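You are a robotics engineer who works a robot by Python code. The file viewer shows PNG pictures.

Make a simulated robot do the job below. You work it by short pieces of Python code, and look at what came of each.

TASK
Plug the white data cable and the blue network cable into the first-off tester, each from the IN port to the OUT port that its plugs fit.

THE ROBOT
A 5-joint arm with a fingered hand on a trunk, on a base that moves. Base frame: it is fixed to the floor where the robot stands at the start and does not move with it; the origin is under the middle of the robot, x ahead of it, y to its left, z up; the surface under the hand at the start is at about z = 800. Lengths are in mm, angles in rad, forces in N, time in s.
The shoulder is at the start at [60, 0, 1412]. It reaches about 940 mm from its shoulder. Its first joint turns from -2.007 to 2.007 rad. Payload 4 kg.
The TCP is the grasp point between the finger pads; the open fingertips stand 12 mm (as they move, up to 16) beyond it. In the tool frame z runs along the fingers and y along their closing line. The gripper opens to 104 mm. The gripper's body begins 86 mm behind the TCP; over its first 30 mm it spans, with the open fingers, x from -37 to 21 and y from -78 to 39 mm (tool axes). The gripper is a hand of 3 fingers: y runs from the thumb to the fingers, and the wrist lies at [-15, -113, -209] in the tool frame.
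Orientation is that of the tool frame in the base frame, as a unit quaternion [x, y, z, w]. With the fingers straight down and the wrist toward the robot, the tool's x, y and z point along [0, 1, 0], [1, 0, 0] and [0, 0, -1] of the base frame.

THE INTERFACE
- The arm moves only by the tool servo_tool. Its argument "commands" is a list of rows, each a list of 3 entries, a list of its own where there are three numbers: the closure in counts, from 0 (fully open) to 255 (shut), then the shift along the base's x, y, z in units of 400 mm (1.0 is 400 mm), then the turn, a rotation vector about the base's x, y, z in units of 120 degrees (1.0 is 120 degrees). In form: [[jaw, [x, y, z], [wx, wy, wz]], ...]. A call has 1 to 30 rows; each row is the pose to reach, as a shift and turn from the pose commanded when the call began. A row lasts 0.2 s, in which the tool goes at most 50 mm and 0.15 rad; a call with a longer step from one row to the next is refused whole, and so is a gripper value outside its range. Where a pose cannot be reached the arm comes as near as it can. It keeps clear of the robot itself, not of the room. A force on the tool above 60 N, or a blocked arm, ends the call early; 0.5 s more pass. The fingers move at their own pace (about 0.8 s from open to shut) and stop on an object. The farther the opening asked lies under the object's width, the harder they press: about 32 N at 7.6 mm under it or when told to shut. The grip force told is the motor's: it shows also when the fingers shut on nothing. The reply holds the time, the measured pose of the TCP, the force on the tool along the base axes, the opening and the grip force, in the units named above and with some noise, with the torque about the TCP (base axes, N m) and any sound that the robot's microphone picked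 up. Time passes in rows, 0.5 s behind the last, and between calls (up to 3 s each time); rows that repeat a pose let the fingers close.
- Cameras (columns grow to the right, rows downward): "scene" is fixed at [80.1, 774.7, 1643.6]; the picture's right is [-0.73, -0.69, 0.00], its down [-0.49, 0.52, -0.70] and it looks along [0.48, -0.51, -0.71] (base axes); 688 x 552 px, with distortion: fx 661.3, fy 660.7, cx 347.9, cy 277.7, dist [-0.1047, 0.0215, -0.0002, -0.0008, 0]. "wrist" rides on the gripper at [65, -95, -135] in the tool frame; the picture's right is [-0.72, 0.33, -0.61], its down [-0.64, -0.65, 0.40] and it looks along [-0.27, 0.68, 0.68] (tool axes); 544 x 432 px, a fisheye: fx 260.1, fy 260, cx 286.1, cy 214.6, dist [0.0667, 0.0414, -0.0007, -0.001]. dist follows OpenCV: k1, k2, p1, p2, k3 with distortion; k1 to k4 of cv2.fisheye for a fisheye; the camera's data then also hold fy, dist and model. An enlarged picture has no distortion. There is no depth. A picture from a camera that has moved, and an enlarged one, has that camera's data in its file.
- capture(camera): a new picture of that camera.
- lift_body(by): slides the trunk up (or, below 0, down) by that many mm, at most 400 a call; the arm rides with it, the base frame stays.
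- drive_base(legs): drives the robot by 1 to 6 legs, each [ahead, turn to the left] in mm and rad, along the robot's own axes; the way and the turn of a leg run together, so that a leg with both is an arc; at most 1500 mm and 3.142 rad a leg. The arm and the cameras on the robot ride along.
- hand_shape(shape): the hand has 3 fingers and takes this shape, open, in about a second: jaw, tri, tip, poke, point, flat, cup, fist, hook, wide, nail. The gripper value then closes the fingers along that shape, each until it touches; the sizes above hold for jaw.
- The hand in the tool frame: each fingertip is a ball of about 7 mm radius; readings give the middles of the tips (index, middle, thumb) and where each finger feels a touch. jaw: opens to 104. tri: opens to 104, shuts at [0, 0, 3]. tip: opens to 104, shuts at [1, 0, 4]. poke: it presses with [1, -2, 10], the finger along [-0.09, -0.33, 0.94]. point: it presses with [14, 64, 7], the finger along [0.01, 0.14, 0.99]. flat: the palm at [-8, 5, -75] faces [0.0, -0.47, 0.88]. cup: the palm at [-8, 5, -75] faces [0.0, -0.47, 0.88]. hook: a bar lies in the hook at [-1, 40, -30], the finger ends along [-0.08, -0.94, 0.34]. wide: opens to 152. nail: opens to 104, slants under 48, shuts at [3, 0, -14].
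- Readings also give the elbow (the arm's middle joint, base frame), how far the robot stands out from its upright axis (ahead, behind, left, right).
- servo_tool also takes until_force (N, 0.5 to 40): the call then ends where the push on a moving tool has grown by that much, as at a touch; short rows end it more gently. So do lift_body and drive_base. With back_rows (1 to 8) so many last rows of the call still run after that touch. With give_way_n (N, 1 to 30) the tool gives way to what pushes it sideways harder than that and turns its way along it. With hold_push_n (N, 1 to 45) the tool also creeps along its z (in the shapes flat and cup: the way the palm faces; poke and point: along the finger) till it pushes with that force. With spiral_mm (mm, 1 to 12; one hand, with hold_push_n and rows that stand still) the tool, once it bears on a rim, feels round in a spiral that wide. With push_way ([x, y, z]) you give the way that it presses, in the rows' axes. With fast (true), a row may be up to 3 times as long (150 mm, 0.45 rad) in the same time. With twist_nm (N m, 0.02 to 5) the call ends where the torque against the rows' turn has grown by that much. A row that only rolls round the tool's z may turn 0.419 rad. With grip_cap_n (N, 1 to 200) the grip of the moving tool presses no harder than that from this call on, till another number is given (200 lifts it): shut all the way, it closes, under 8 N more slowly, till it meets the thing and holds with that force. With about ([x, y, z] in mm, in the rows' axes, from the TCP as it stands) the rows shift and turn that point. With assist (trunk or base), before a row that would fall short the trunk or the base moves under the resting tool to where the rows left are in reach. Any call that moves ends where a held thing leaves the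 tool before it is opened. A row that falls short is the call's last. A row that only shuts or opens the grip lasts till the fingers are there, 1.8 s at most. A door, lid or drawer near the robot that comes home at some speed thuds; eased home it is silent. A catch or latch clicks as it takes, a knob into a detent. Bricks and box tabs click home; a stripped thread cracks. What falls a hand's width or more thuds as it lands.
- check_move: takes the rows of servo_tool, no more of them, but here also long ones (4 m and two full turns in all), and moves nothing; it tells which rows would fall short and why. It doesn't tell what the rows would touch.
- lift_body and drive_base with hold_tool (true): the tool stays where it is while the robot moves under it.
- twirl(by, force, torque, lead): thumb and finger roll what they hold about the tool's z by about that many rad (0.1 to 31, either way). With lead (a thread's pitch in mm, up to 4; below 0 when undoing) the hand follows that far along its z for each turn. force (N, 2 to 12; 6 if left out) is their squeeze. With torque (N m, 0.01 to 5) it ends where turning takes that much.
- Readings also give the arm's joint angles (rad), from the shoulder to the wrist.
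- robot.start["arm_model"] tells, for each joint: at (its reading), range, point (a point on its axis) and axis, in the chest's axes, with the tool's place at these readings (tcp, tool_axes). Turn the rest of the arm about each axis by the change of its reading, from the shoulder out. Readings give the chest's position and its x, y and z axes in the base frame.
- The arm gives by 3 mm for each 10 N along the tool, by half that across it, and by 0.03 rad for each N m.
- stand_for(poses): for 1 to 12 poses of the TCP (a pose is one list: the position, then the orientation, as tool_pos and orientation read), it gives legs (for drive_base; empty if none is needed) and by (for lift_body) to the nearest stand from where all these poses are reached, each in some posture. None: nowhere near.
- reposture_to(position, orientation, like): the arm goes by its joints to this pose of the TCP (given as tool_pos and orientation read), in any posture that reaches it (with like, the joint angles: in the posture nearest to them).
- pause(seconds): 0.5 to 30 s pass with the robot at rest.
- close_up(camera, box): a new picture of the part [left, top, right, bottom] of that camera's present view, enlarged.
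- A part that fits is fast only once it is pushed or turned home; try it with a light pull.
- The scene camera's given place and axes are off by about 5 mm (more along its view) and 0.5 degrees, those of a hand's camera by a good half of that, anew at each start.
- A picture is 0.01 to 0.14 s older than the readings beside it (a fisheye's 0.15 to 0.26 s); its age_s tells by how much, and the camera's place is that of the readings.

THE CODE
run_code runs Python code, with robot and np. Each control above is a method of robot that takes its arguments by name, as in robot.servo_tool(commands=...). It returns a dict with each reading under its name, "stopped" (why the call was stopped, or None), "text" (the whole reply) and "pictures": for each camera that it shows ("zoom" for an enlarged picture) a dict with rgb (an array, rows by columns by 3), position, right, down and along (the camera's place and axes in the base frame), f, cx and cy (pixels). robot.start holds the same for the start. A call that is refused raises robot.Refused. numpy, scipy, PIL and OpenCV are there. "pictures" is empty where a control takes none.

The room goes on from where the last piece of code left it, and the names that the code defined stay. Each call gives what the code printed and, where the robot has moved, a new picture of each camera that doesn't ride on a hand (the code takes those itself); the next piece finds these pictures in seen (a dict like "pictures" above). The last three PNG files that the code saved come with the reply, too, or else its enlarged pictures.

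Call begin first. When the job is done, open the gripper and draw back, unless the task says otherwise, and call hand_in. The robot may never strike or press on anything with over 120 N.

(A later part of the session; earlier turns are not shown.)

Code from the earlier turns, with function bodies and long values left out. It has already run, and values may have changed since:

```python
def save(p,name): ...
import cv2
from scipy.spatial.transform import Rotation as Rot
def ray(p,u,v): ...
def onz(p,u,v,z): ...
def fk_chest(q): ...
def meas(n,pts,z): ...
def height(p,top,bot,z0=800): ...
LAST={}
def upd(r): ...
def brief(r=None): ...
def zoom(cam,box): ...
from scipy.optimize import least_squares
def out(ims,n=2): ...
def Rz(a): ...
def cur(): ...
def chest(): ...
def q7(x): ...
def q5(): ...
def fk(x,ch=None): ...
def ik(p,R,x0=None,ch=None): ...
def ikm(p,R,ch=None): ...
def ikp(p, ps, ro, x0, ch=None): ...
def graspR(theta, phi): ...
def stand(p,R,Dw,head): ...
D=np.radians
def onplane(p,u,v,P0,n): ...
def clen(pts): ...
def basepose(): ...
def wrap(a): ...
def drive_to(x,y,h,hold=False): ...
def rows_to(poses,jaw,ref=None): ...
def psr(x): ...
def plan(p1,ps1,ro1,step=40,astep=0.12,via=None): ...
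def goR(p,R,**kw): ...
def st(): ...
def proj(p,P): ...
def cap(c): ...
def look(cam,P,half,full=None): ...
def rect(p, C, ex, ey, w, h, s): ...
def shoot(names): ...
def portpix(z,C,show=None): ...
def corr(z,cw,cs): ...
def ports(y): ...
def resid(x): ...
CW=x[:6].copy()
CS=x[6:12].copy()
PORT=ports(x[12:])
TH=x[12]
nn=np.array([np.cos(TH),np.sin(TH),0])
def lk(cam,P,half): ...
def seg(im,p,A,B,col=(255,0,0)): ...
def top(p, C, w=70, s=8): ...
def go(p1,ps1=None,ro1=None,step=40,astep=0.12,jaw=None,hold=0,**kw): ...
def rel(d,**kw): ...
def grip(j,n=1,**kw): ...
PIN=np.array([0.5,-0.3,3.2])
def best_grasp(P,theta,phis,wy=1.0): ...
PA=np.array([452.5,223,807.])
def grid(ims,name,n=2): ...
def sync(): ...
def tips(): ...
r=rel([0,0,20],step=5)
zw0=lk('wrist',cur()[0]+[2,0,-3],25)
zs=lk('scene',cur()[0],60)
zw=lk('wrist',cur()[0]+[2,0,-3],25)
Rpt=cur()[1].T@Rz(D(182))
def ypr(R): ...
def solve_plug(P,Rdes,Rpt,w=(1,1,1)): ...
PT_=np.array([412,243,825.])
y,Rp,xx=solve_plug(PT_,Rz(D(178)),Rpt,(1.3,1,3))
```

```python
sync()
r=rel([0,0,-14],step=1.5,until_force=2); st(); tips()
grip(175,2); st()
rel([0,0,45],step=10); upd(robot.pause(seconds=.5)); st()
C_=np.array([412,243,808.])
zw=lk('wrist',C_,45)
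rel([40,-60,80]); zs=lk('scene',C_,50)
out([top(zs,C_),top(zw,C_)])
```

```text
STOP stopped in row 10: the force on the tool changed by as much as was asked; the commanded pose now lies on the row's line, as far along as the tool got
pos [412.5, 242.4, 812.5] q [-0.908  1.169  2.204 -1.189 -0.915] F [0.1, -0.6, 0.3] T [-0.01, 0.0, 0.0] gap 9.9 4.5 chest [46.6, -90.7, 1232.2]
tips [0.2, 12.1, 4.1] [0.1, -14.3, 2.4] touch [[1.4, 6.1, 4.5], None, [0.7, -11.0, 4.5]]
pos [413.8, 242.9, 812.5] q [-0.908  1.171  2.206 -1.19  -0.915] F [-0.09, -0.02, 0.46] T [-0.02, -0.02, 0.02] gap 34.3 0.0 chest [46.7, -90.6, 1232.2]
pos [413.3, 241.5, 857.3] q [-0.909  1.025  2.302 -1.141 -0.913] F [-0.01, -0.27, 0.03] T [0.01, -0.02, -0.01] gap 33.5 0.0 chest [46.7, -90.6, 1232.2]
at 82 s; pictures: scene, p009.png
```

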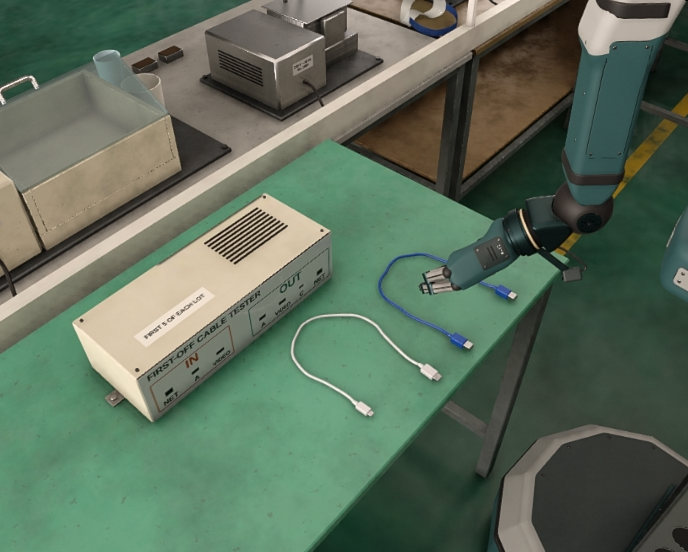

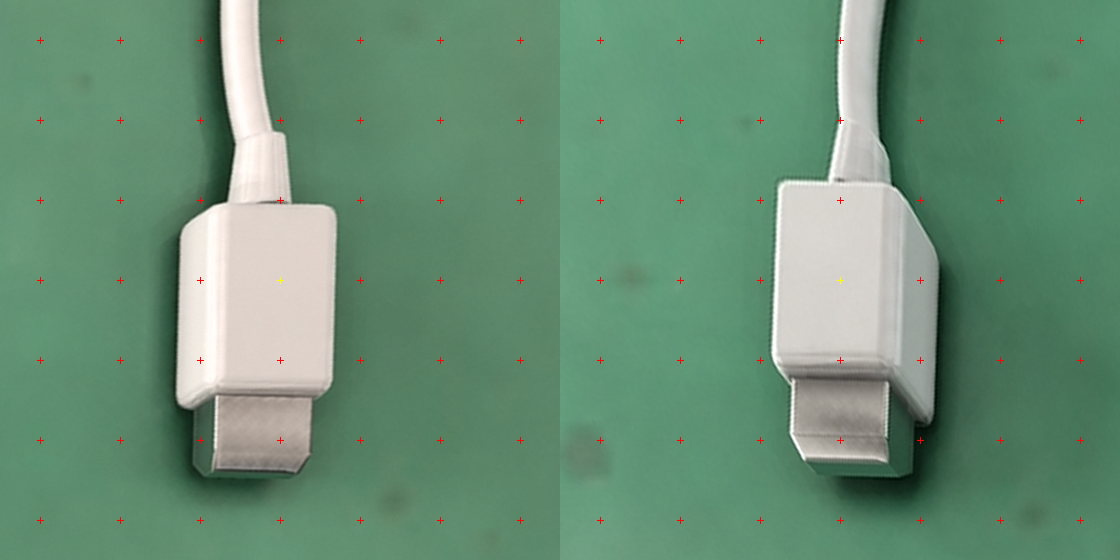

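```python
PIN=np.array([0.5,0,4.0])
PA=np.array([414,243.5,807.3])
for ph in [43,45,47]:
    R=graspR(D(178.3),D(ph)); x_,e,er=ikm(PA-R@PIN,R); print(ph,x_.round(2),round(e,1),er.round(1))
R=graspR(D(178.3),D(45)); xb,e,er=ikm(PA-R@PIN,R); ps,ro=psr(xb); TA=PA-fk(xb)[1]@PIN
go([430,240,920],3.1,0.6); st()
go(TA+[-10,-10,60],ps-0.15,ro); st()
go(TA+[0,0,30],ps,ro,step=15); upd(robot.pause(seconds=.5)); st(); print(TA)
zw=lk('wrist',PA,45)
out([zw,top(zw,np.r_[PA[:2],808.5])])
```

```text
43 [-0.81  1.62  0.67  1.8   2.13] 0.1 [ 0.5  0.5 -1.1]
45 [-0.81  1.66  0.59  1.86  2.11] 0.1 [ 0.2  0.2 -0.4]
47 [-0.81  1.72  0.49  1.93  2.08] 0.0 [-0.1 -0.1  0.2]
pos [428.5, 239.2, 919.2] q [-0.768  0.78   1.85   0.469  0.6  ] F [-0.2, -0.9, 0.1] T [0.0, 0.01, 0.03] gap 33.5 0.0 chest [46.8, -90.3, 1232.2]
pos [407.4, 233.9, 869.8] q [-0.815  1.267  1.166  1.534  2.112] F [-1.1, -0.5, -0.6] T [0.04, 0.01, 0.0] gap 33.5 0.0 chest [46.8, -90.4, 1232.2]
pos [416.6, 244.4, 838.0] q [-0.815  1.559  0.719  1.836  2.11 ] F [-0.1, -0.09, -0.3] T [-0.02, 0.05, -0.02] gap 33.5 0.1 chest [46.7, -90.5, 1232.2]
[416.48342488 243.39698076 810.47363953]
at 91 s; pictures: scene, p010.png
```

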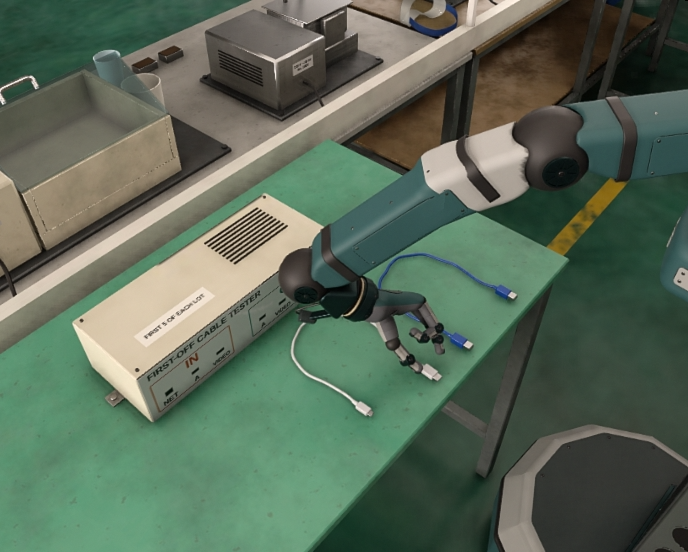

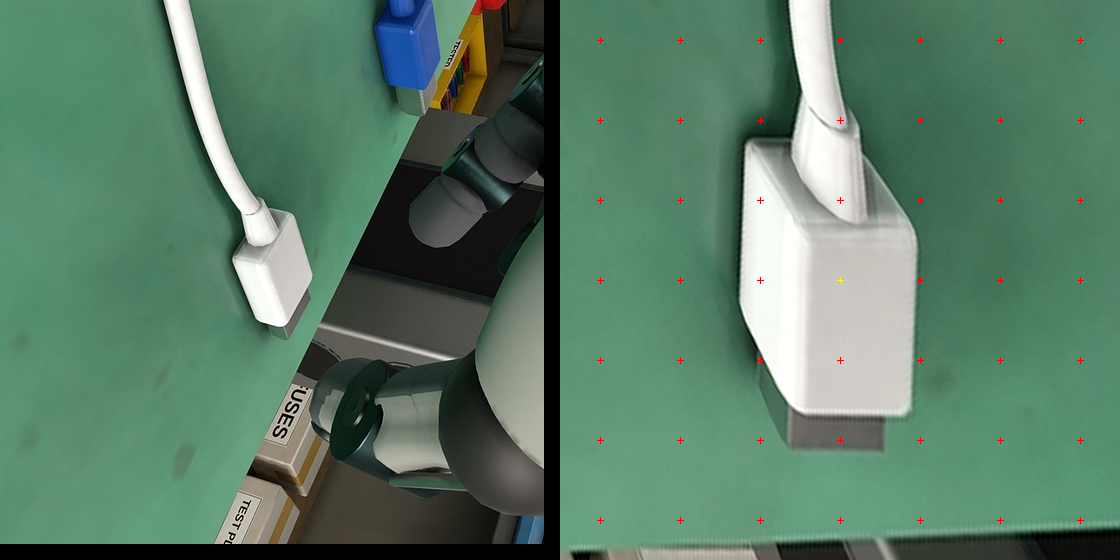

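```python
PA=np.array([412.5,242.3,807.5]); TA=PA-fk(xb)[1]@PIN
sync(); go(TA+[0,0,10],ps,ro,step=10); st(); sync(); go(TA+[0,0,6],ps,ro,step=10); st()
r=rel([0,0,-10],step=1,until_force=2); st(); tips()
zs=lk('scene',PA,35); zw=lk('wrist',PA,30)
out([zs,zw],2)
```

```text
pos [414.7, 241.6, 820.8] q [-0.813  1.606  0.675  1.834  2.11 ] F [-0.3, 0.3, 0.2] T [0.0, 0.01, -0.01] gap 33.5 0.1 chest [46.7, -90.6, 1232.2]
pos [415.7, 243.7, 818.9] q [-0.815  1.623  0.648  1.845  2.11 ] F [0.4, 0.8, -0.5] T [-0.01, -0.02, -0.02] gap 33.5 0.1 chest [46.7, -90.5, 1232.2]
STOP stopped in row 13: the force on the tool changed by as much as was asked; the commanded pose now lies on the row's line, as far along as the tool got
pos [414.6, 242.4, 810.5] q [-0.815  1.651  0.616  1.85   2.11 ] F [0.1, 0.0, 2.9] T [-0.02, -0.03, -0.01] gap 30.1 0.0 chest [46.5, -90.7, 1232.2]
tips [0.0, 23.9, 3.7] [-0.5, -23.8, 3.1] touch [[3.1, 25.9, 13.4], None, [3.2, -27.6, 13.5]]
at 96 s; pictures: scene, p011.png
```

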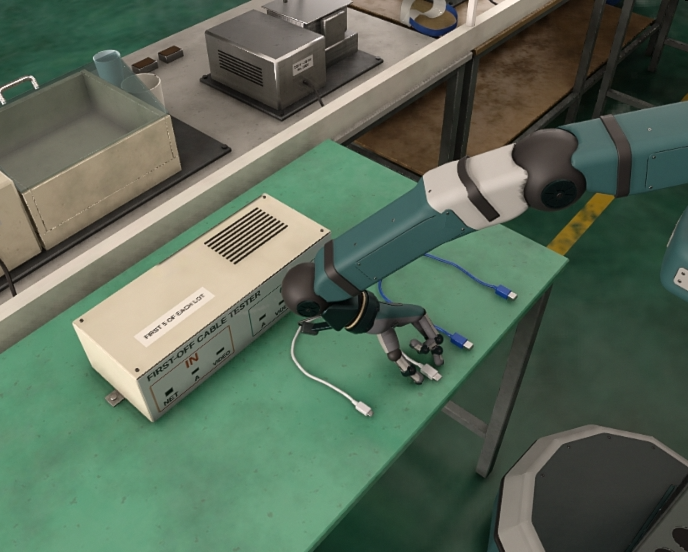

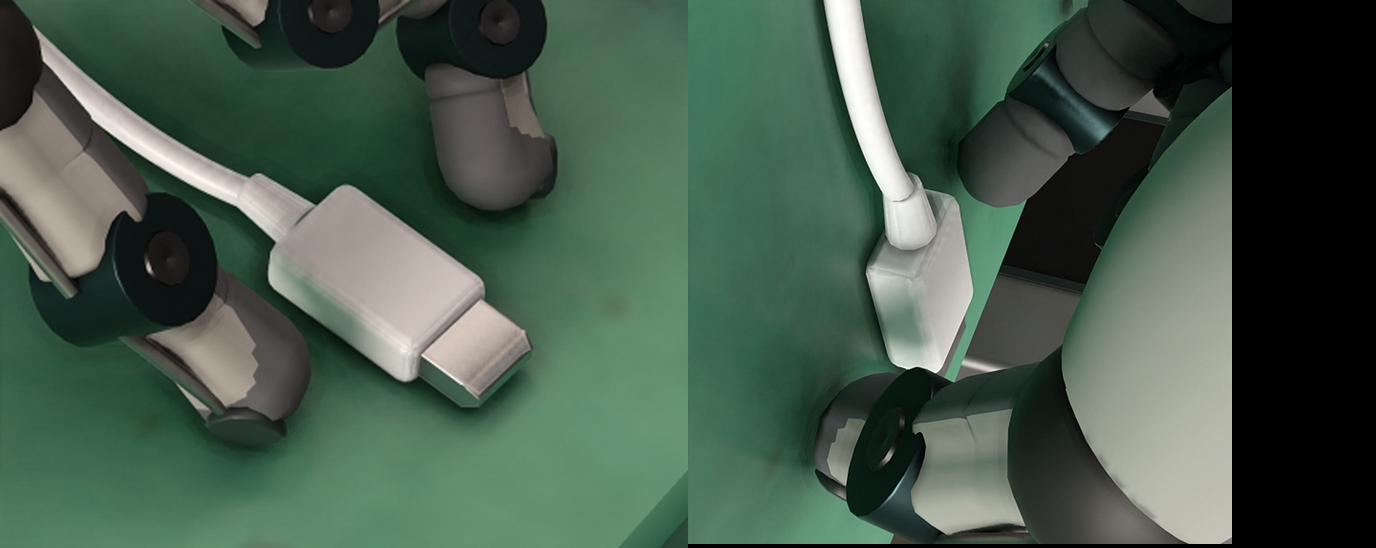

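```python
r=rel([0,0,0.3]); 
r=grip(255,2,grip_cap_n=8); st(); tips()
ims=[lk('scene',PA,30),lk('wrist',PA,22)]
r=rel([0,0,12],step=4); st(); tips()
r=grip(255,3,grip_cap_n=16); st(); tips()
P_=cur()[0]+cur()[1]@PIN
ims+=[lk('scene',P_,30),lk('wrist',P_,22)]
out(ims,2)
```

```text
pos [414.0, 240.6, 811.7] q [-0.813  1.644  0.628  1.843  2.11 ] F [0.03, -0.09, 1.02] T [0.0, 0.01, 0.0] gap 10.9 3.3 chest [46.6, -90.6, 1232.2]
tips [0.8, 11.8, 4.4] [-0.1, -14.2, 1.8] touch [[0.1, 7.6, 5.2], None, [0.4, -8.0, 3.9]]
pos [414.2, 241.7, 821.0] q [-0.815  1.604  0.679  1.833  2.11 ] F [-0.2, 1.0, 0.3] T [-0.03, 0.02, 0.02] gap 11.2 3.4 chest [46.7, -90.5, 1232.2]
tips [0.0, 12.2, 4.2] [-0.1, -14.2, 1.8] touch [[-0.6, 8.2, 5.0], None, [0.2, -7.9, 4.0]]
pos [414.2, 241.8, 821.2] q [-0.815  1.604  0.679  1.833  2.11 ] F [-0.17, -0.03, -0.12] T [0.04, -0.01, 0.0] gap 12.0 7.3 chest [46.7, -90.5, 1232.2]
tips [0.0, 12.2, 4.2] [-0.1, -14.2, 1.8] touch [[0.4, 8.1, 2.7], None, [-0.2, -7.8, 3.4]]
at 99 s; pictures: scene, p012.png
```

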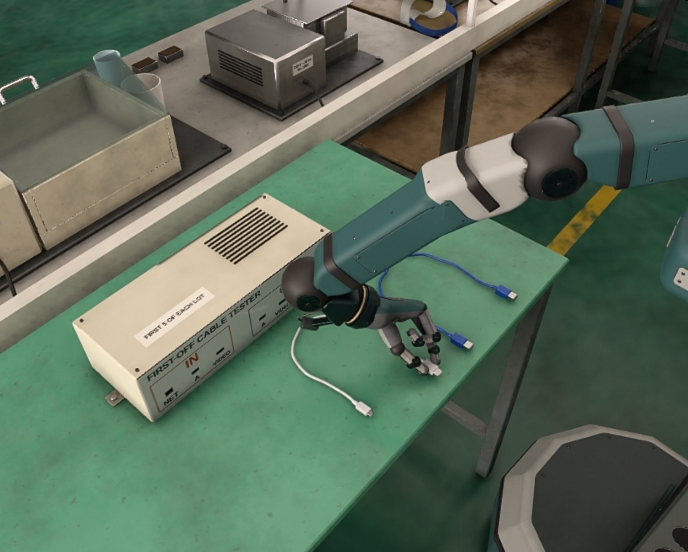

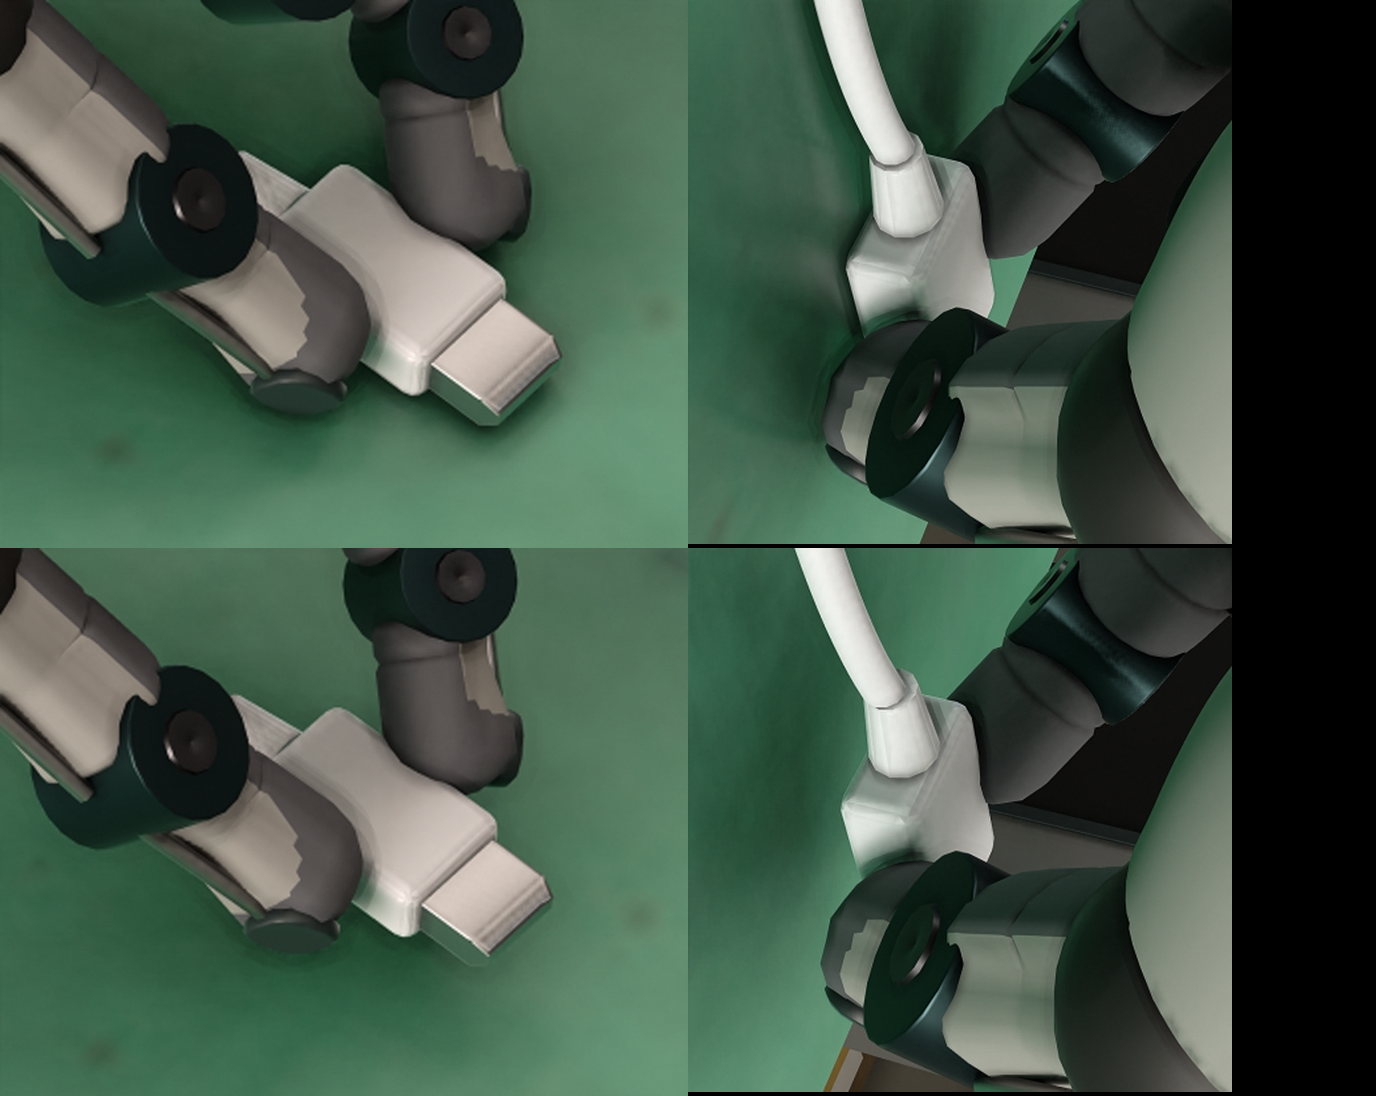

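```python
def sc(box=(130,200,590,552)): return zoom('scene',box)
def wtip(half=22):
    p,R=cur(); return lk('wrist',p+R@PIN,half)
WREF=wtip()
ims=[]
go([430,250,860],3.95,2.0,step=15,astep=0.08); ims.append(sc())
go([500,290,880],3.6,1.3,step=15,astep=0.08); ims.append(sc()); st(); tips()
go([550,350,890],3.14,0.55,step=15,astep=0.08); ims.append(sc()); st(); tips()
ims.append(wtip())
out(ims)
```

```text
pos [500.0, 288.3, 880.0] q [-0.737  1.33   0.881  1.386  1.297] F [0.7, 0.1, 0.0] T [-0.03, 0.02, -0.04] gap 12.0 7.1 chest [46.7, -90.6, 1232.2]
tips [-0.3, 11.4, 4.2] [0.7, -13.9, 2.2] touch [[0.0, 8.1, 3.7], None, [0.9, -8.1, 2.6]]
pos [550.8, 349.8, 889.6] q [-0.77   1.262  0.92   0.955  0.55 ] F [-0.5, 0.3, -0.8] T [-0.07, 0.04, 0.01] gap 12.0 6.8 chest [46.8, -90.6, 1232.2]
tips [-0.3, 11.4, 4.2] [0.7, -13.9, 2.2] touch [[0.4, 8.6, 3.9], None, [1.8, -8.2, 4.0]]
at 106 s; pictures: scene, p013.png
```

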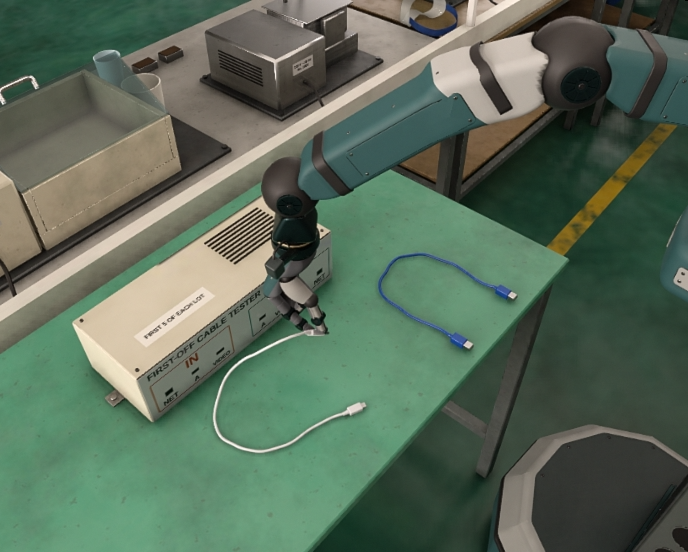

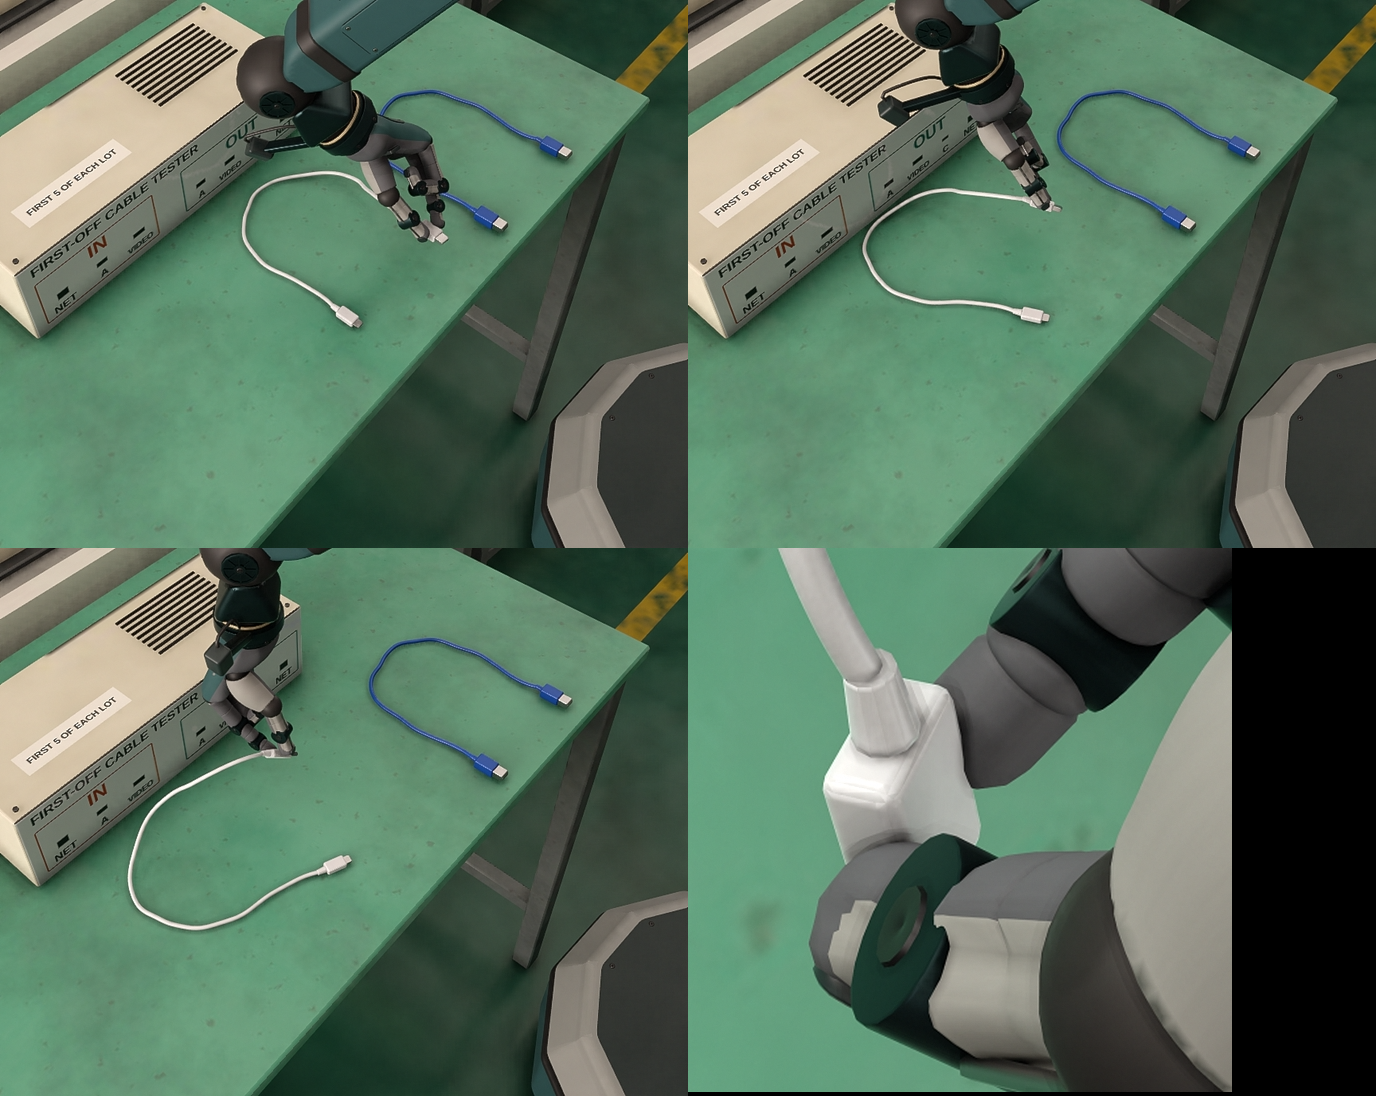

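```python
ims=[]
go([590,400,880],2.7,-0.2,step=15,astep=0.08); ims.append(sc()); st()
R=graspR(TH,D(45)); xi,e,er=ikm(PORT['INA']-14*nn-R@PIN,R); print(xi,e,er)
ps,ro=psr(xi)
go([600,460,860],ps+0.05,ro+0.1,step=15,astep=0.08); st(); ims.append(sc())
go(PORT['INA']-45*nn-R@PIN,ps,ro,step=10,astep=0.08); upd(robot.pause(seconds=.5)); st(); tips()
ims.append(wtip(30)); ims.append(lk('scene',PORT['INA']-20*nn,40))
out(ims)
```

```text
pos [592.1, 400.5, 879.4] q [-0.819  1.222  1.066  0.408 -0.201] F [0.4, -1.0, -0.5] T [0.02, 0.03, -0.01] gap 12.0 7.5 chest [46.7, -90.5, 1232.2]
[-0.90430932  1.48135246  0.86903247 -0.17968899 -1.0181501 ] 0.054683637473079194 [0.32728135 0.38764465 0.6929994 ]
pos [602.3, 458.8, 859.9] q [-0.902  1.274  1.241 -0.291 -0.915] F [0.3, 0.1, -0.5] T [-0.01, 0.03, -0.01] gap 12.0 7.0 chest [46.7, -90.5, 1232.2]
pos [605.9, 501.0, 842.6] q [-0.935  1.41   1.03  -0.267 -1.018] F [-0.15, 0.0, 0.23] T [0.02, -0.01, -0.01] gap 0.0 5.6 chest [46.7, -90.5, 1232.2]
tips [1.4, 7.6, 5.4] [-0.1, -7.9, 3.3] touch None
at 113 s; pictures: scene, p014.png
```

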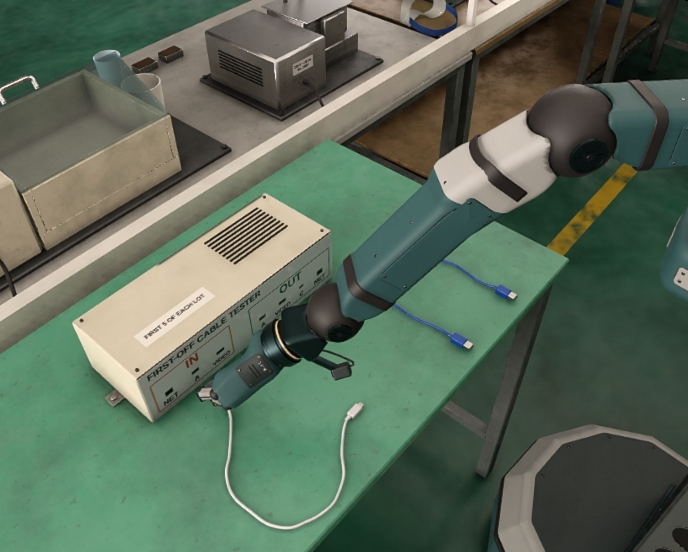

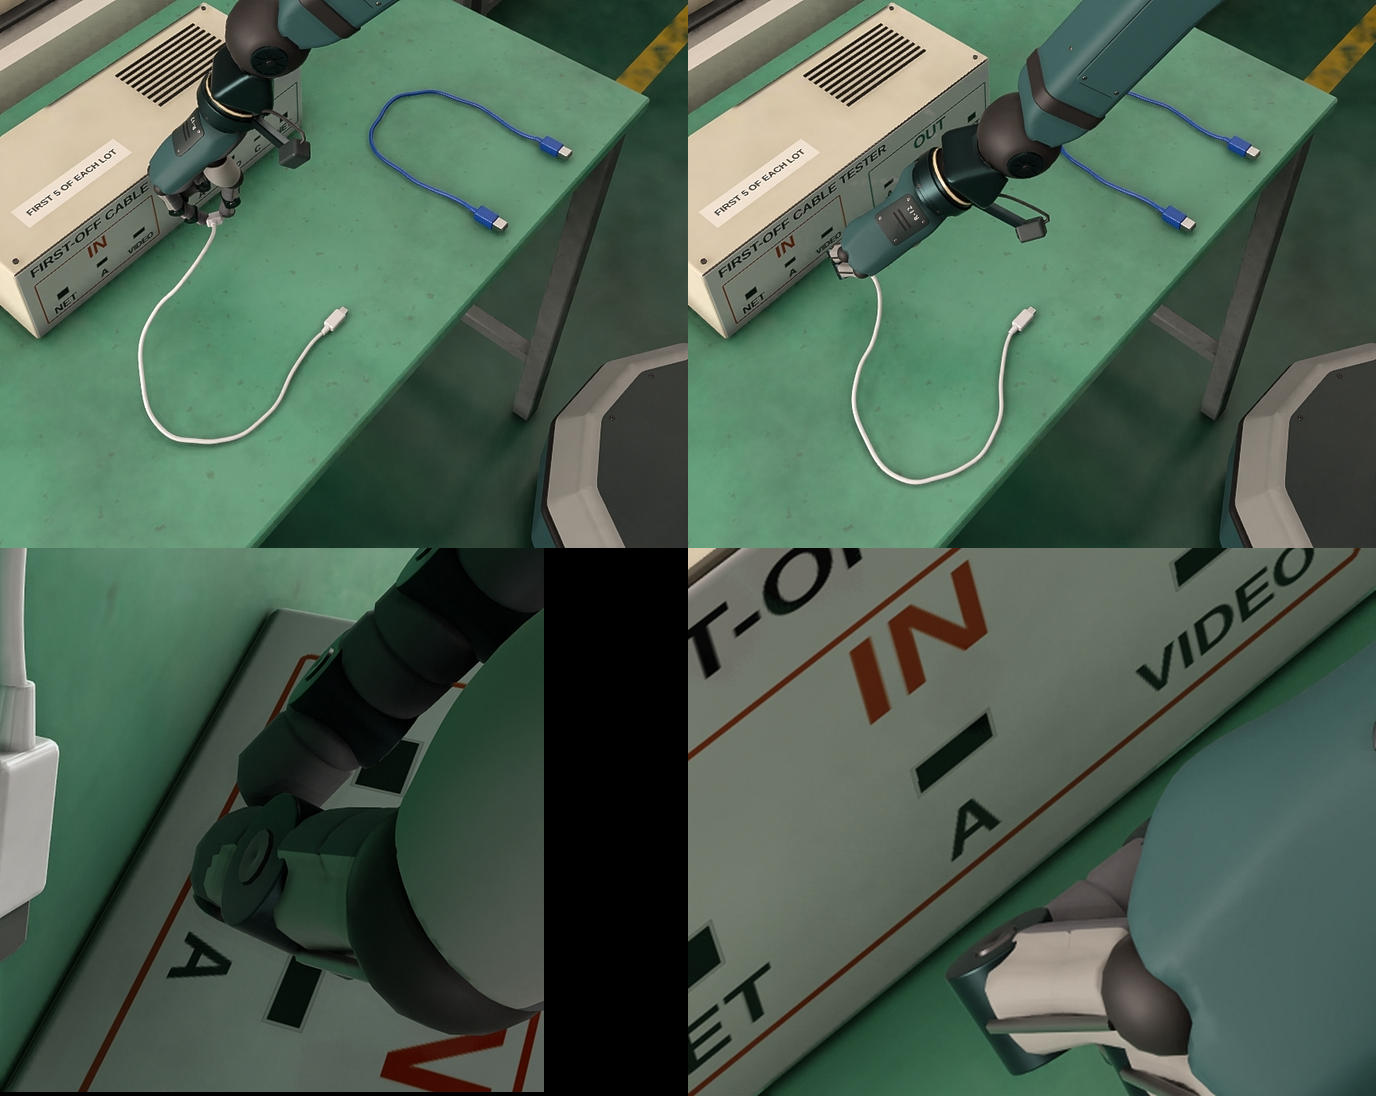

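```python
grip(175,1); rel([-30,-20,30]); upd(robot.hand_shape(shape='nail')); grip(190,2); upd(robot.pause(seconds=.5)); st(); tips()
C_=np.array([600,510,808.])
zw=lk('wrist',C_,60); zt=wtip(35)
go([480,330,930],3.3,0.7); 
zs=lk('scene',C_,70); p,R=cur(); zn=lk('scene',p+R@[0,0,-15],40)
out([top(zs,C_,90,6),top(zw,C_,90,6),zt,zn])
```

```text
pos [576.1, 481.4, 875.1] q [-0.951  1.241  1.3   -0.37  -1.018] F [-0.64, 0.26, 0.42] T [0.01, -0.04, 0.0] gap 26.1 0.1 chest [46.7, -90.5, 1232.2]
tips [2.2, 20.4, -12.6] [1.6, -22.2, -14.5] touch None
at 123 s; pictures: scene, p015.png
```

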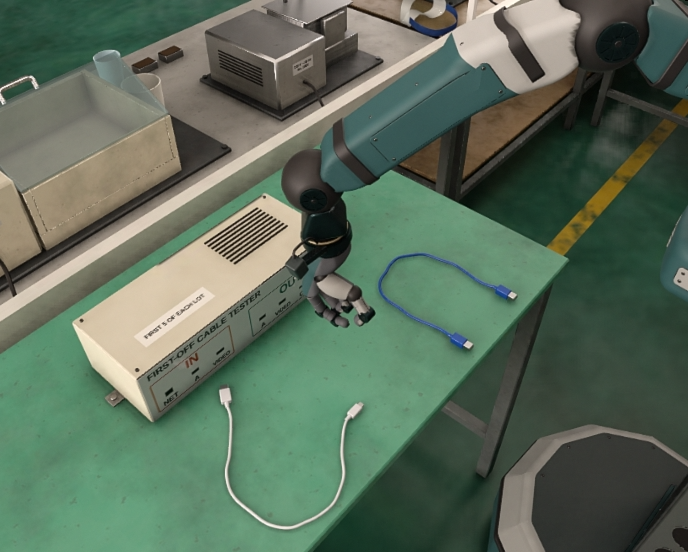

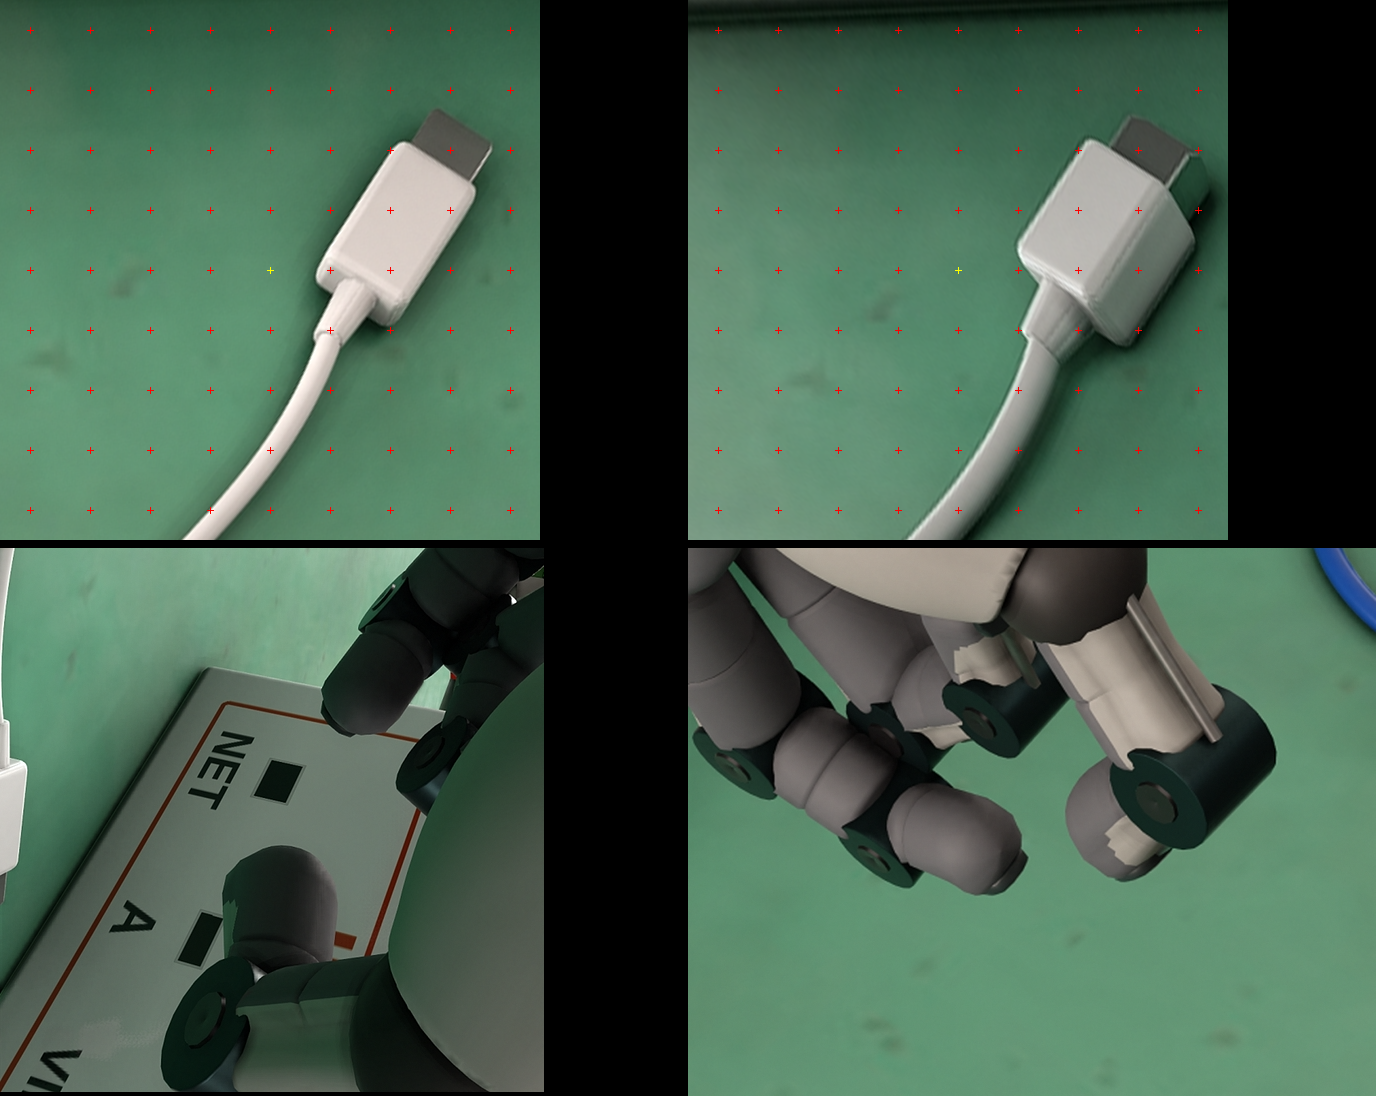

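```python
go([500,250,830],2.497,0.0); sync()
r=rel([0,0,-22]); r=rel([0,0,-16],step=1,until_force=3); st(); tips()
for j in [205,220,235]:
    grip(j,2); st(); tips()
p,R=cur()
ims=[lk('scene',p+R@[0,0,-15],35),lk('wrist',p+R@[0,0,-12],25)]
out(ims)
```

```text
pos [500.5, 248.9, 793.6] q [-0.723  1.112  1.887 -0.504  0.   ] F [-0.2, 0.0, 0.6] T [-0.02, -0.03, 0.02] gap 26.0 0.0 chest [46.6, -90.6, 1232.2]
tips [2.8, 19.9, -13.9] [1.6, -22.2, -14.5] touch [[5.9, 15.9, -6.2], None, None]
pos [500.4, 248.7, 793.3] q [-0.723  1.114  1.887 -0.504  0.   ] F [0.15, 0.16, 0.59] T [0.01, 0.0, -0.02] gap 20.1 0.1 chest [46.7, -90.6, 1232.2]
tips [3.0, 17.2, -13.9] [3.3, -17.8, -15.1] touch None
STOP stopped in row 1: the held thing left the tool; the commanded pose is now the measured one
pos [500.4, 248.7, 793.1] q [-0.723  1.114  1.887 -0.504  0.   ] F [0.23, 0.56, 0.19] T [0.02, -0.01, 0.02] gap 8.2 15.0 chest [46.7, -90.6, 1232.2]
tips [4.0, 7.1, -17.2] [3.6, -6.5, -19.2] touch None
pos [500.4, 248.7, 793.2] q [-0.723  1.114  1.887 -0.504  0.   ] F [-0.02, -0.23, 0.09] T [0.01, -0.01, 0.02] gap 9.0 0.0 chest [46.7, -90.6, 1232.2]
tips [3.2, 11.5, -14.1] [3.0, -11.3, -15.4] touch None
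at 132 s; pictures: scene, p016.png
```

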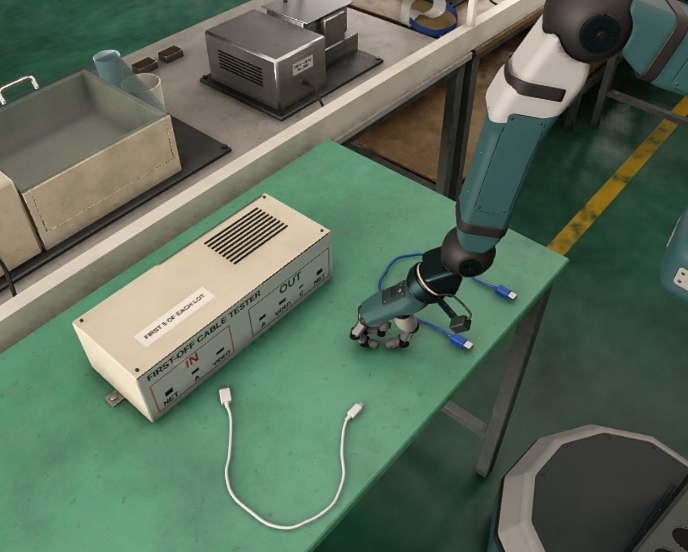

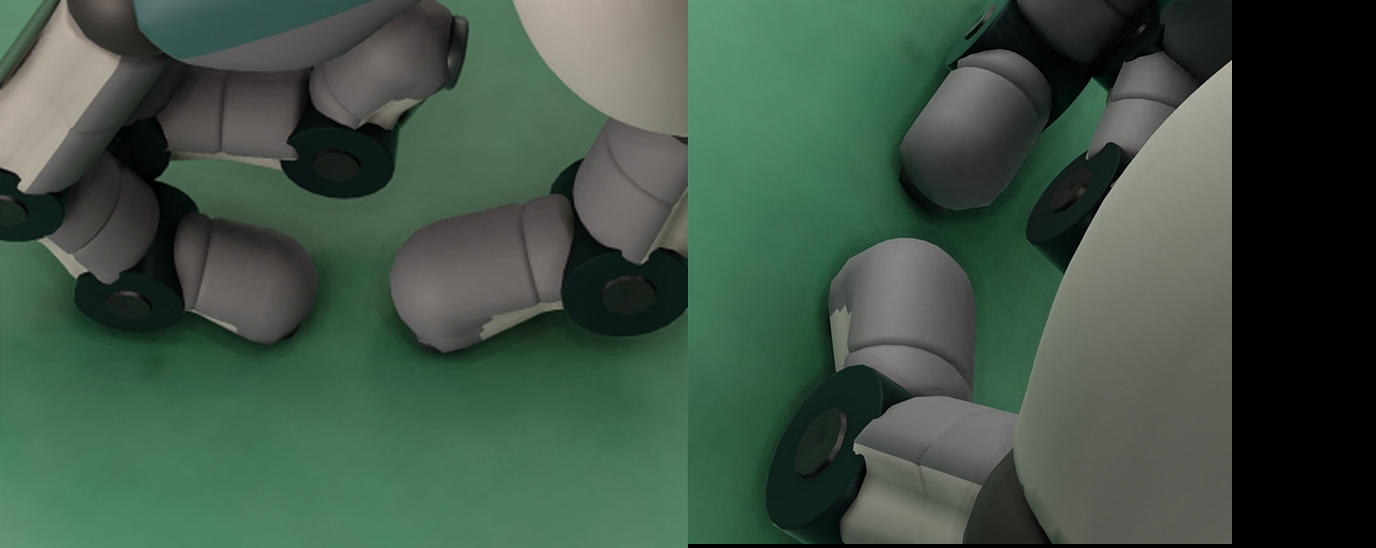

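```python
rel([0,0,60]); upd(robot.hand_shape(shape='tip')); grip(240,2)
go([480,150,900],2.497,0.0)
def tmap(C=(520,380),w=460,s=2.0,z=802,step=50):
    p=corr(dict(zoom('scene',[100,170,620,552]),cam='scene'),CW,CS)
    C=np.array([C[0],C[1],z],float); im=rect(p,C,np.array([0,-1.,0]),np.array([1.,0,0]),w*1.4,w*0.8,s).copy()
    H,Wd=im.shape[:2]
    for X in range(300,751,step):
        v=int(H/2-(X-C[0])*s); cv2.putText(im,str(X),(2,v+4),0,0.45,(255,255,0),1)
        for Y in range(-100,801,step):
            u=int(Wd/2-(Y-C[1])*s); cv2.drawMarker(im,(u,v),(255,0,0),cv2.MARKER_CROSS,7,1)
    for Y in range(-100,801,step): cv2.putText(im,str(Y),(int(Wd/2-(Y-C[1])*s)-14,12),0,0.45,(255,255,0),1)
    return im
out(tmap())
```

```text
at 138 s; pictures: scene, p017.png
```

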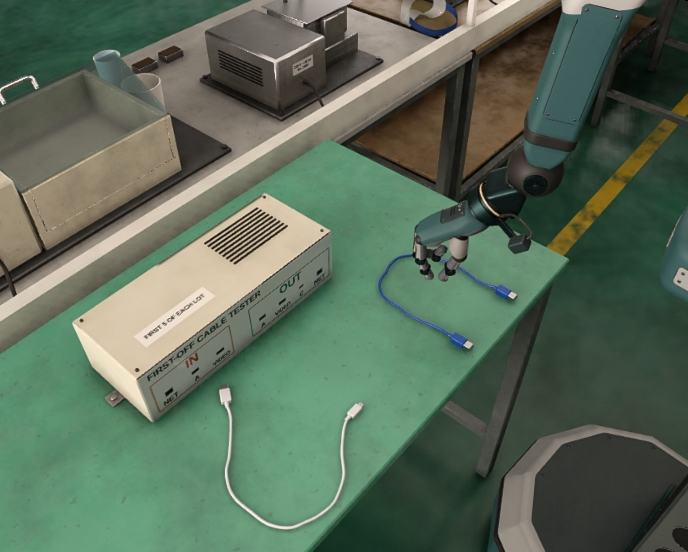

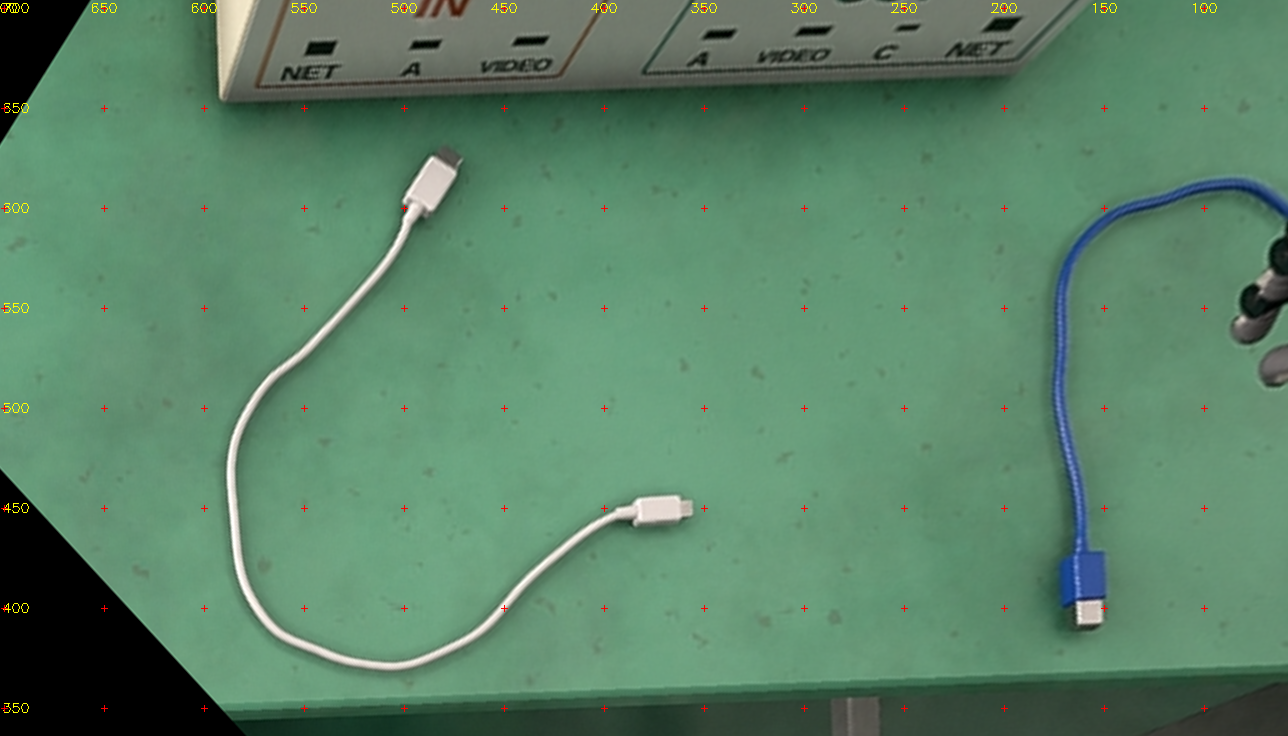

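```python
go([430,500,870],2.3,0.0); sync()
go([440,612,830],2.3,0.0,step=25); sync(); st()
r=rel([0,0,-22],step=1.5,until_force=2); st(); tips()
rel([0,0,1.2]); st()
rel([-10,-60,0],step=6,until_force=6); st()
im1=tmap()
out(im1)
```

```text
pos [438.9, 615.1, 831.1] q [-1.148  1.478  0.829 -0.007  0.002] F [-0.1, 0.3, 0.2] T [0.04, 0.0, -0.01] gap 6.5 0.0 chest [46.6, -90.5, 1232.2]
STOP stopped in row 13: the force on the tool changed by as much as was asked; the commanded pose now lies on the row's line, as far along as the tool got
pos [440.3, 615.9, 816.0] q [-1.147  1.541  0.752  0.005  0.   ] F [0.3, -0.6, 1.8] T [-0.02, 0.01, 0.0] gap 4.7 0.0 chest [46.6, -90.7, 1232.2]
tips [0.2, 9.9, 3.9] [-0.1, -11.8, 3.5] touch [None, None, [3.2, -12.8, 12.3]]
pos [440.6, 614.6, 816.3] q [-1.148  1.534  0.766  0.     0.   ] F [0.5, 0.9, -0.1] T [-0.02, 0.02, 0.04] gap 4.6 0.1 chest [46.7, -90.4, 1232.1]
pos [430.2, 554.6, 815.1] q [-1.124  1.353  1.183 -0.232 -0.002] F [0.2, 0.6, 1.3] T [0.0, 0.01, 0.01] gap 5.3 0.0 chest [46.6, -90.7, 1232.2]
at 148 s; pictures: scene, p018.png
```

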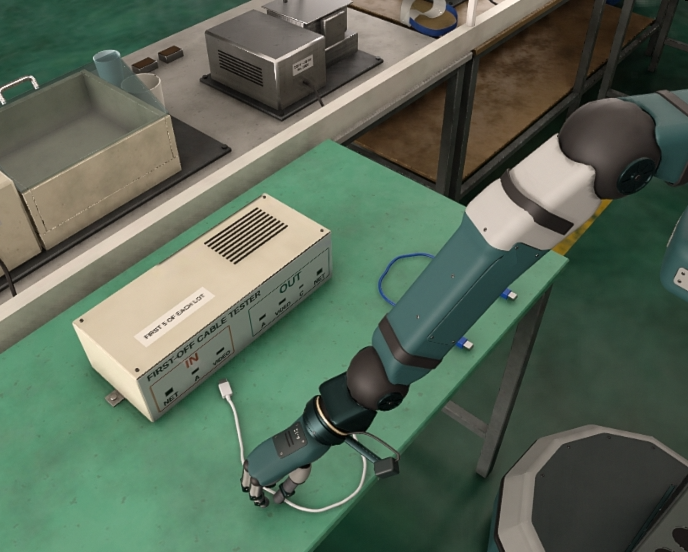

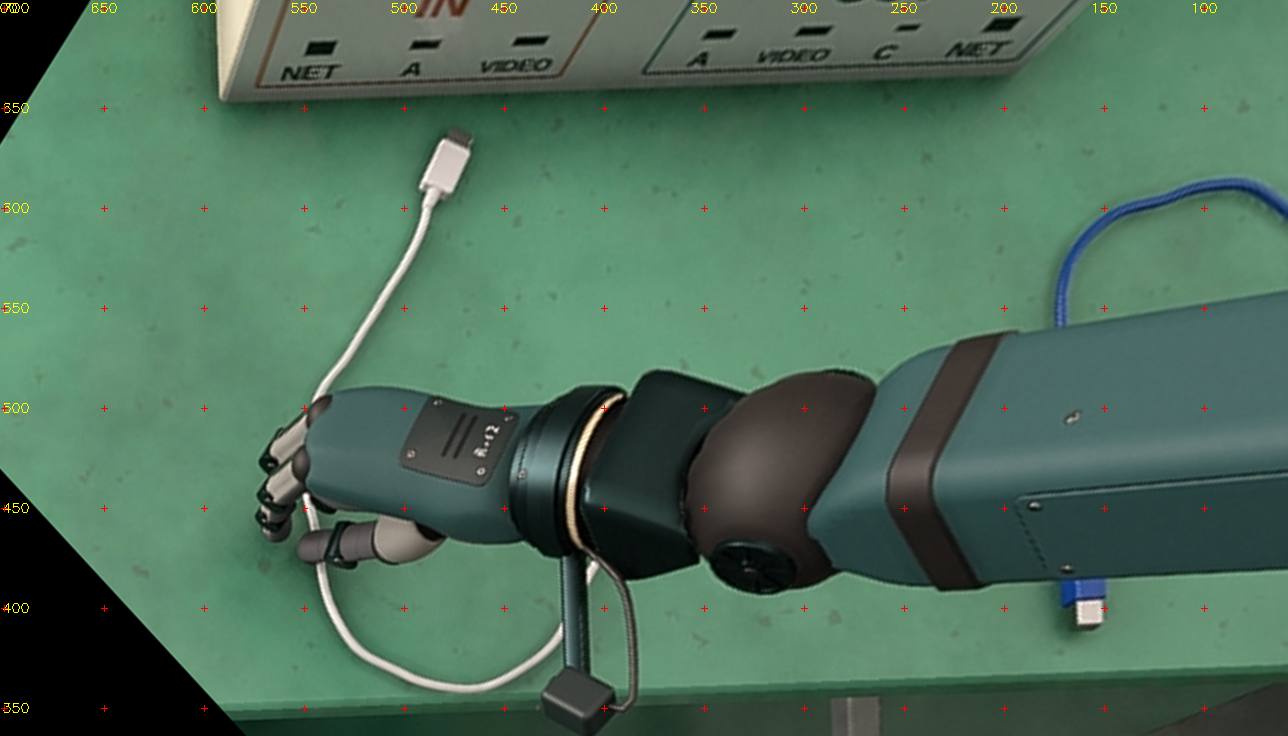

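```python
rel([0,6,3]); rel([0,0,60],step=20)
go([480,150,900],2.497,0.0)
out(tmap())
```

```text
at 153 s; pictures: scene, p019.png
```

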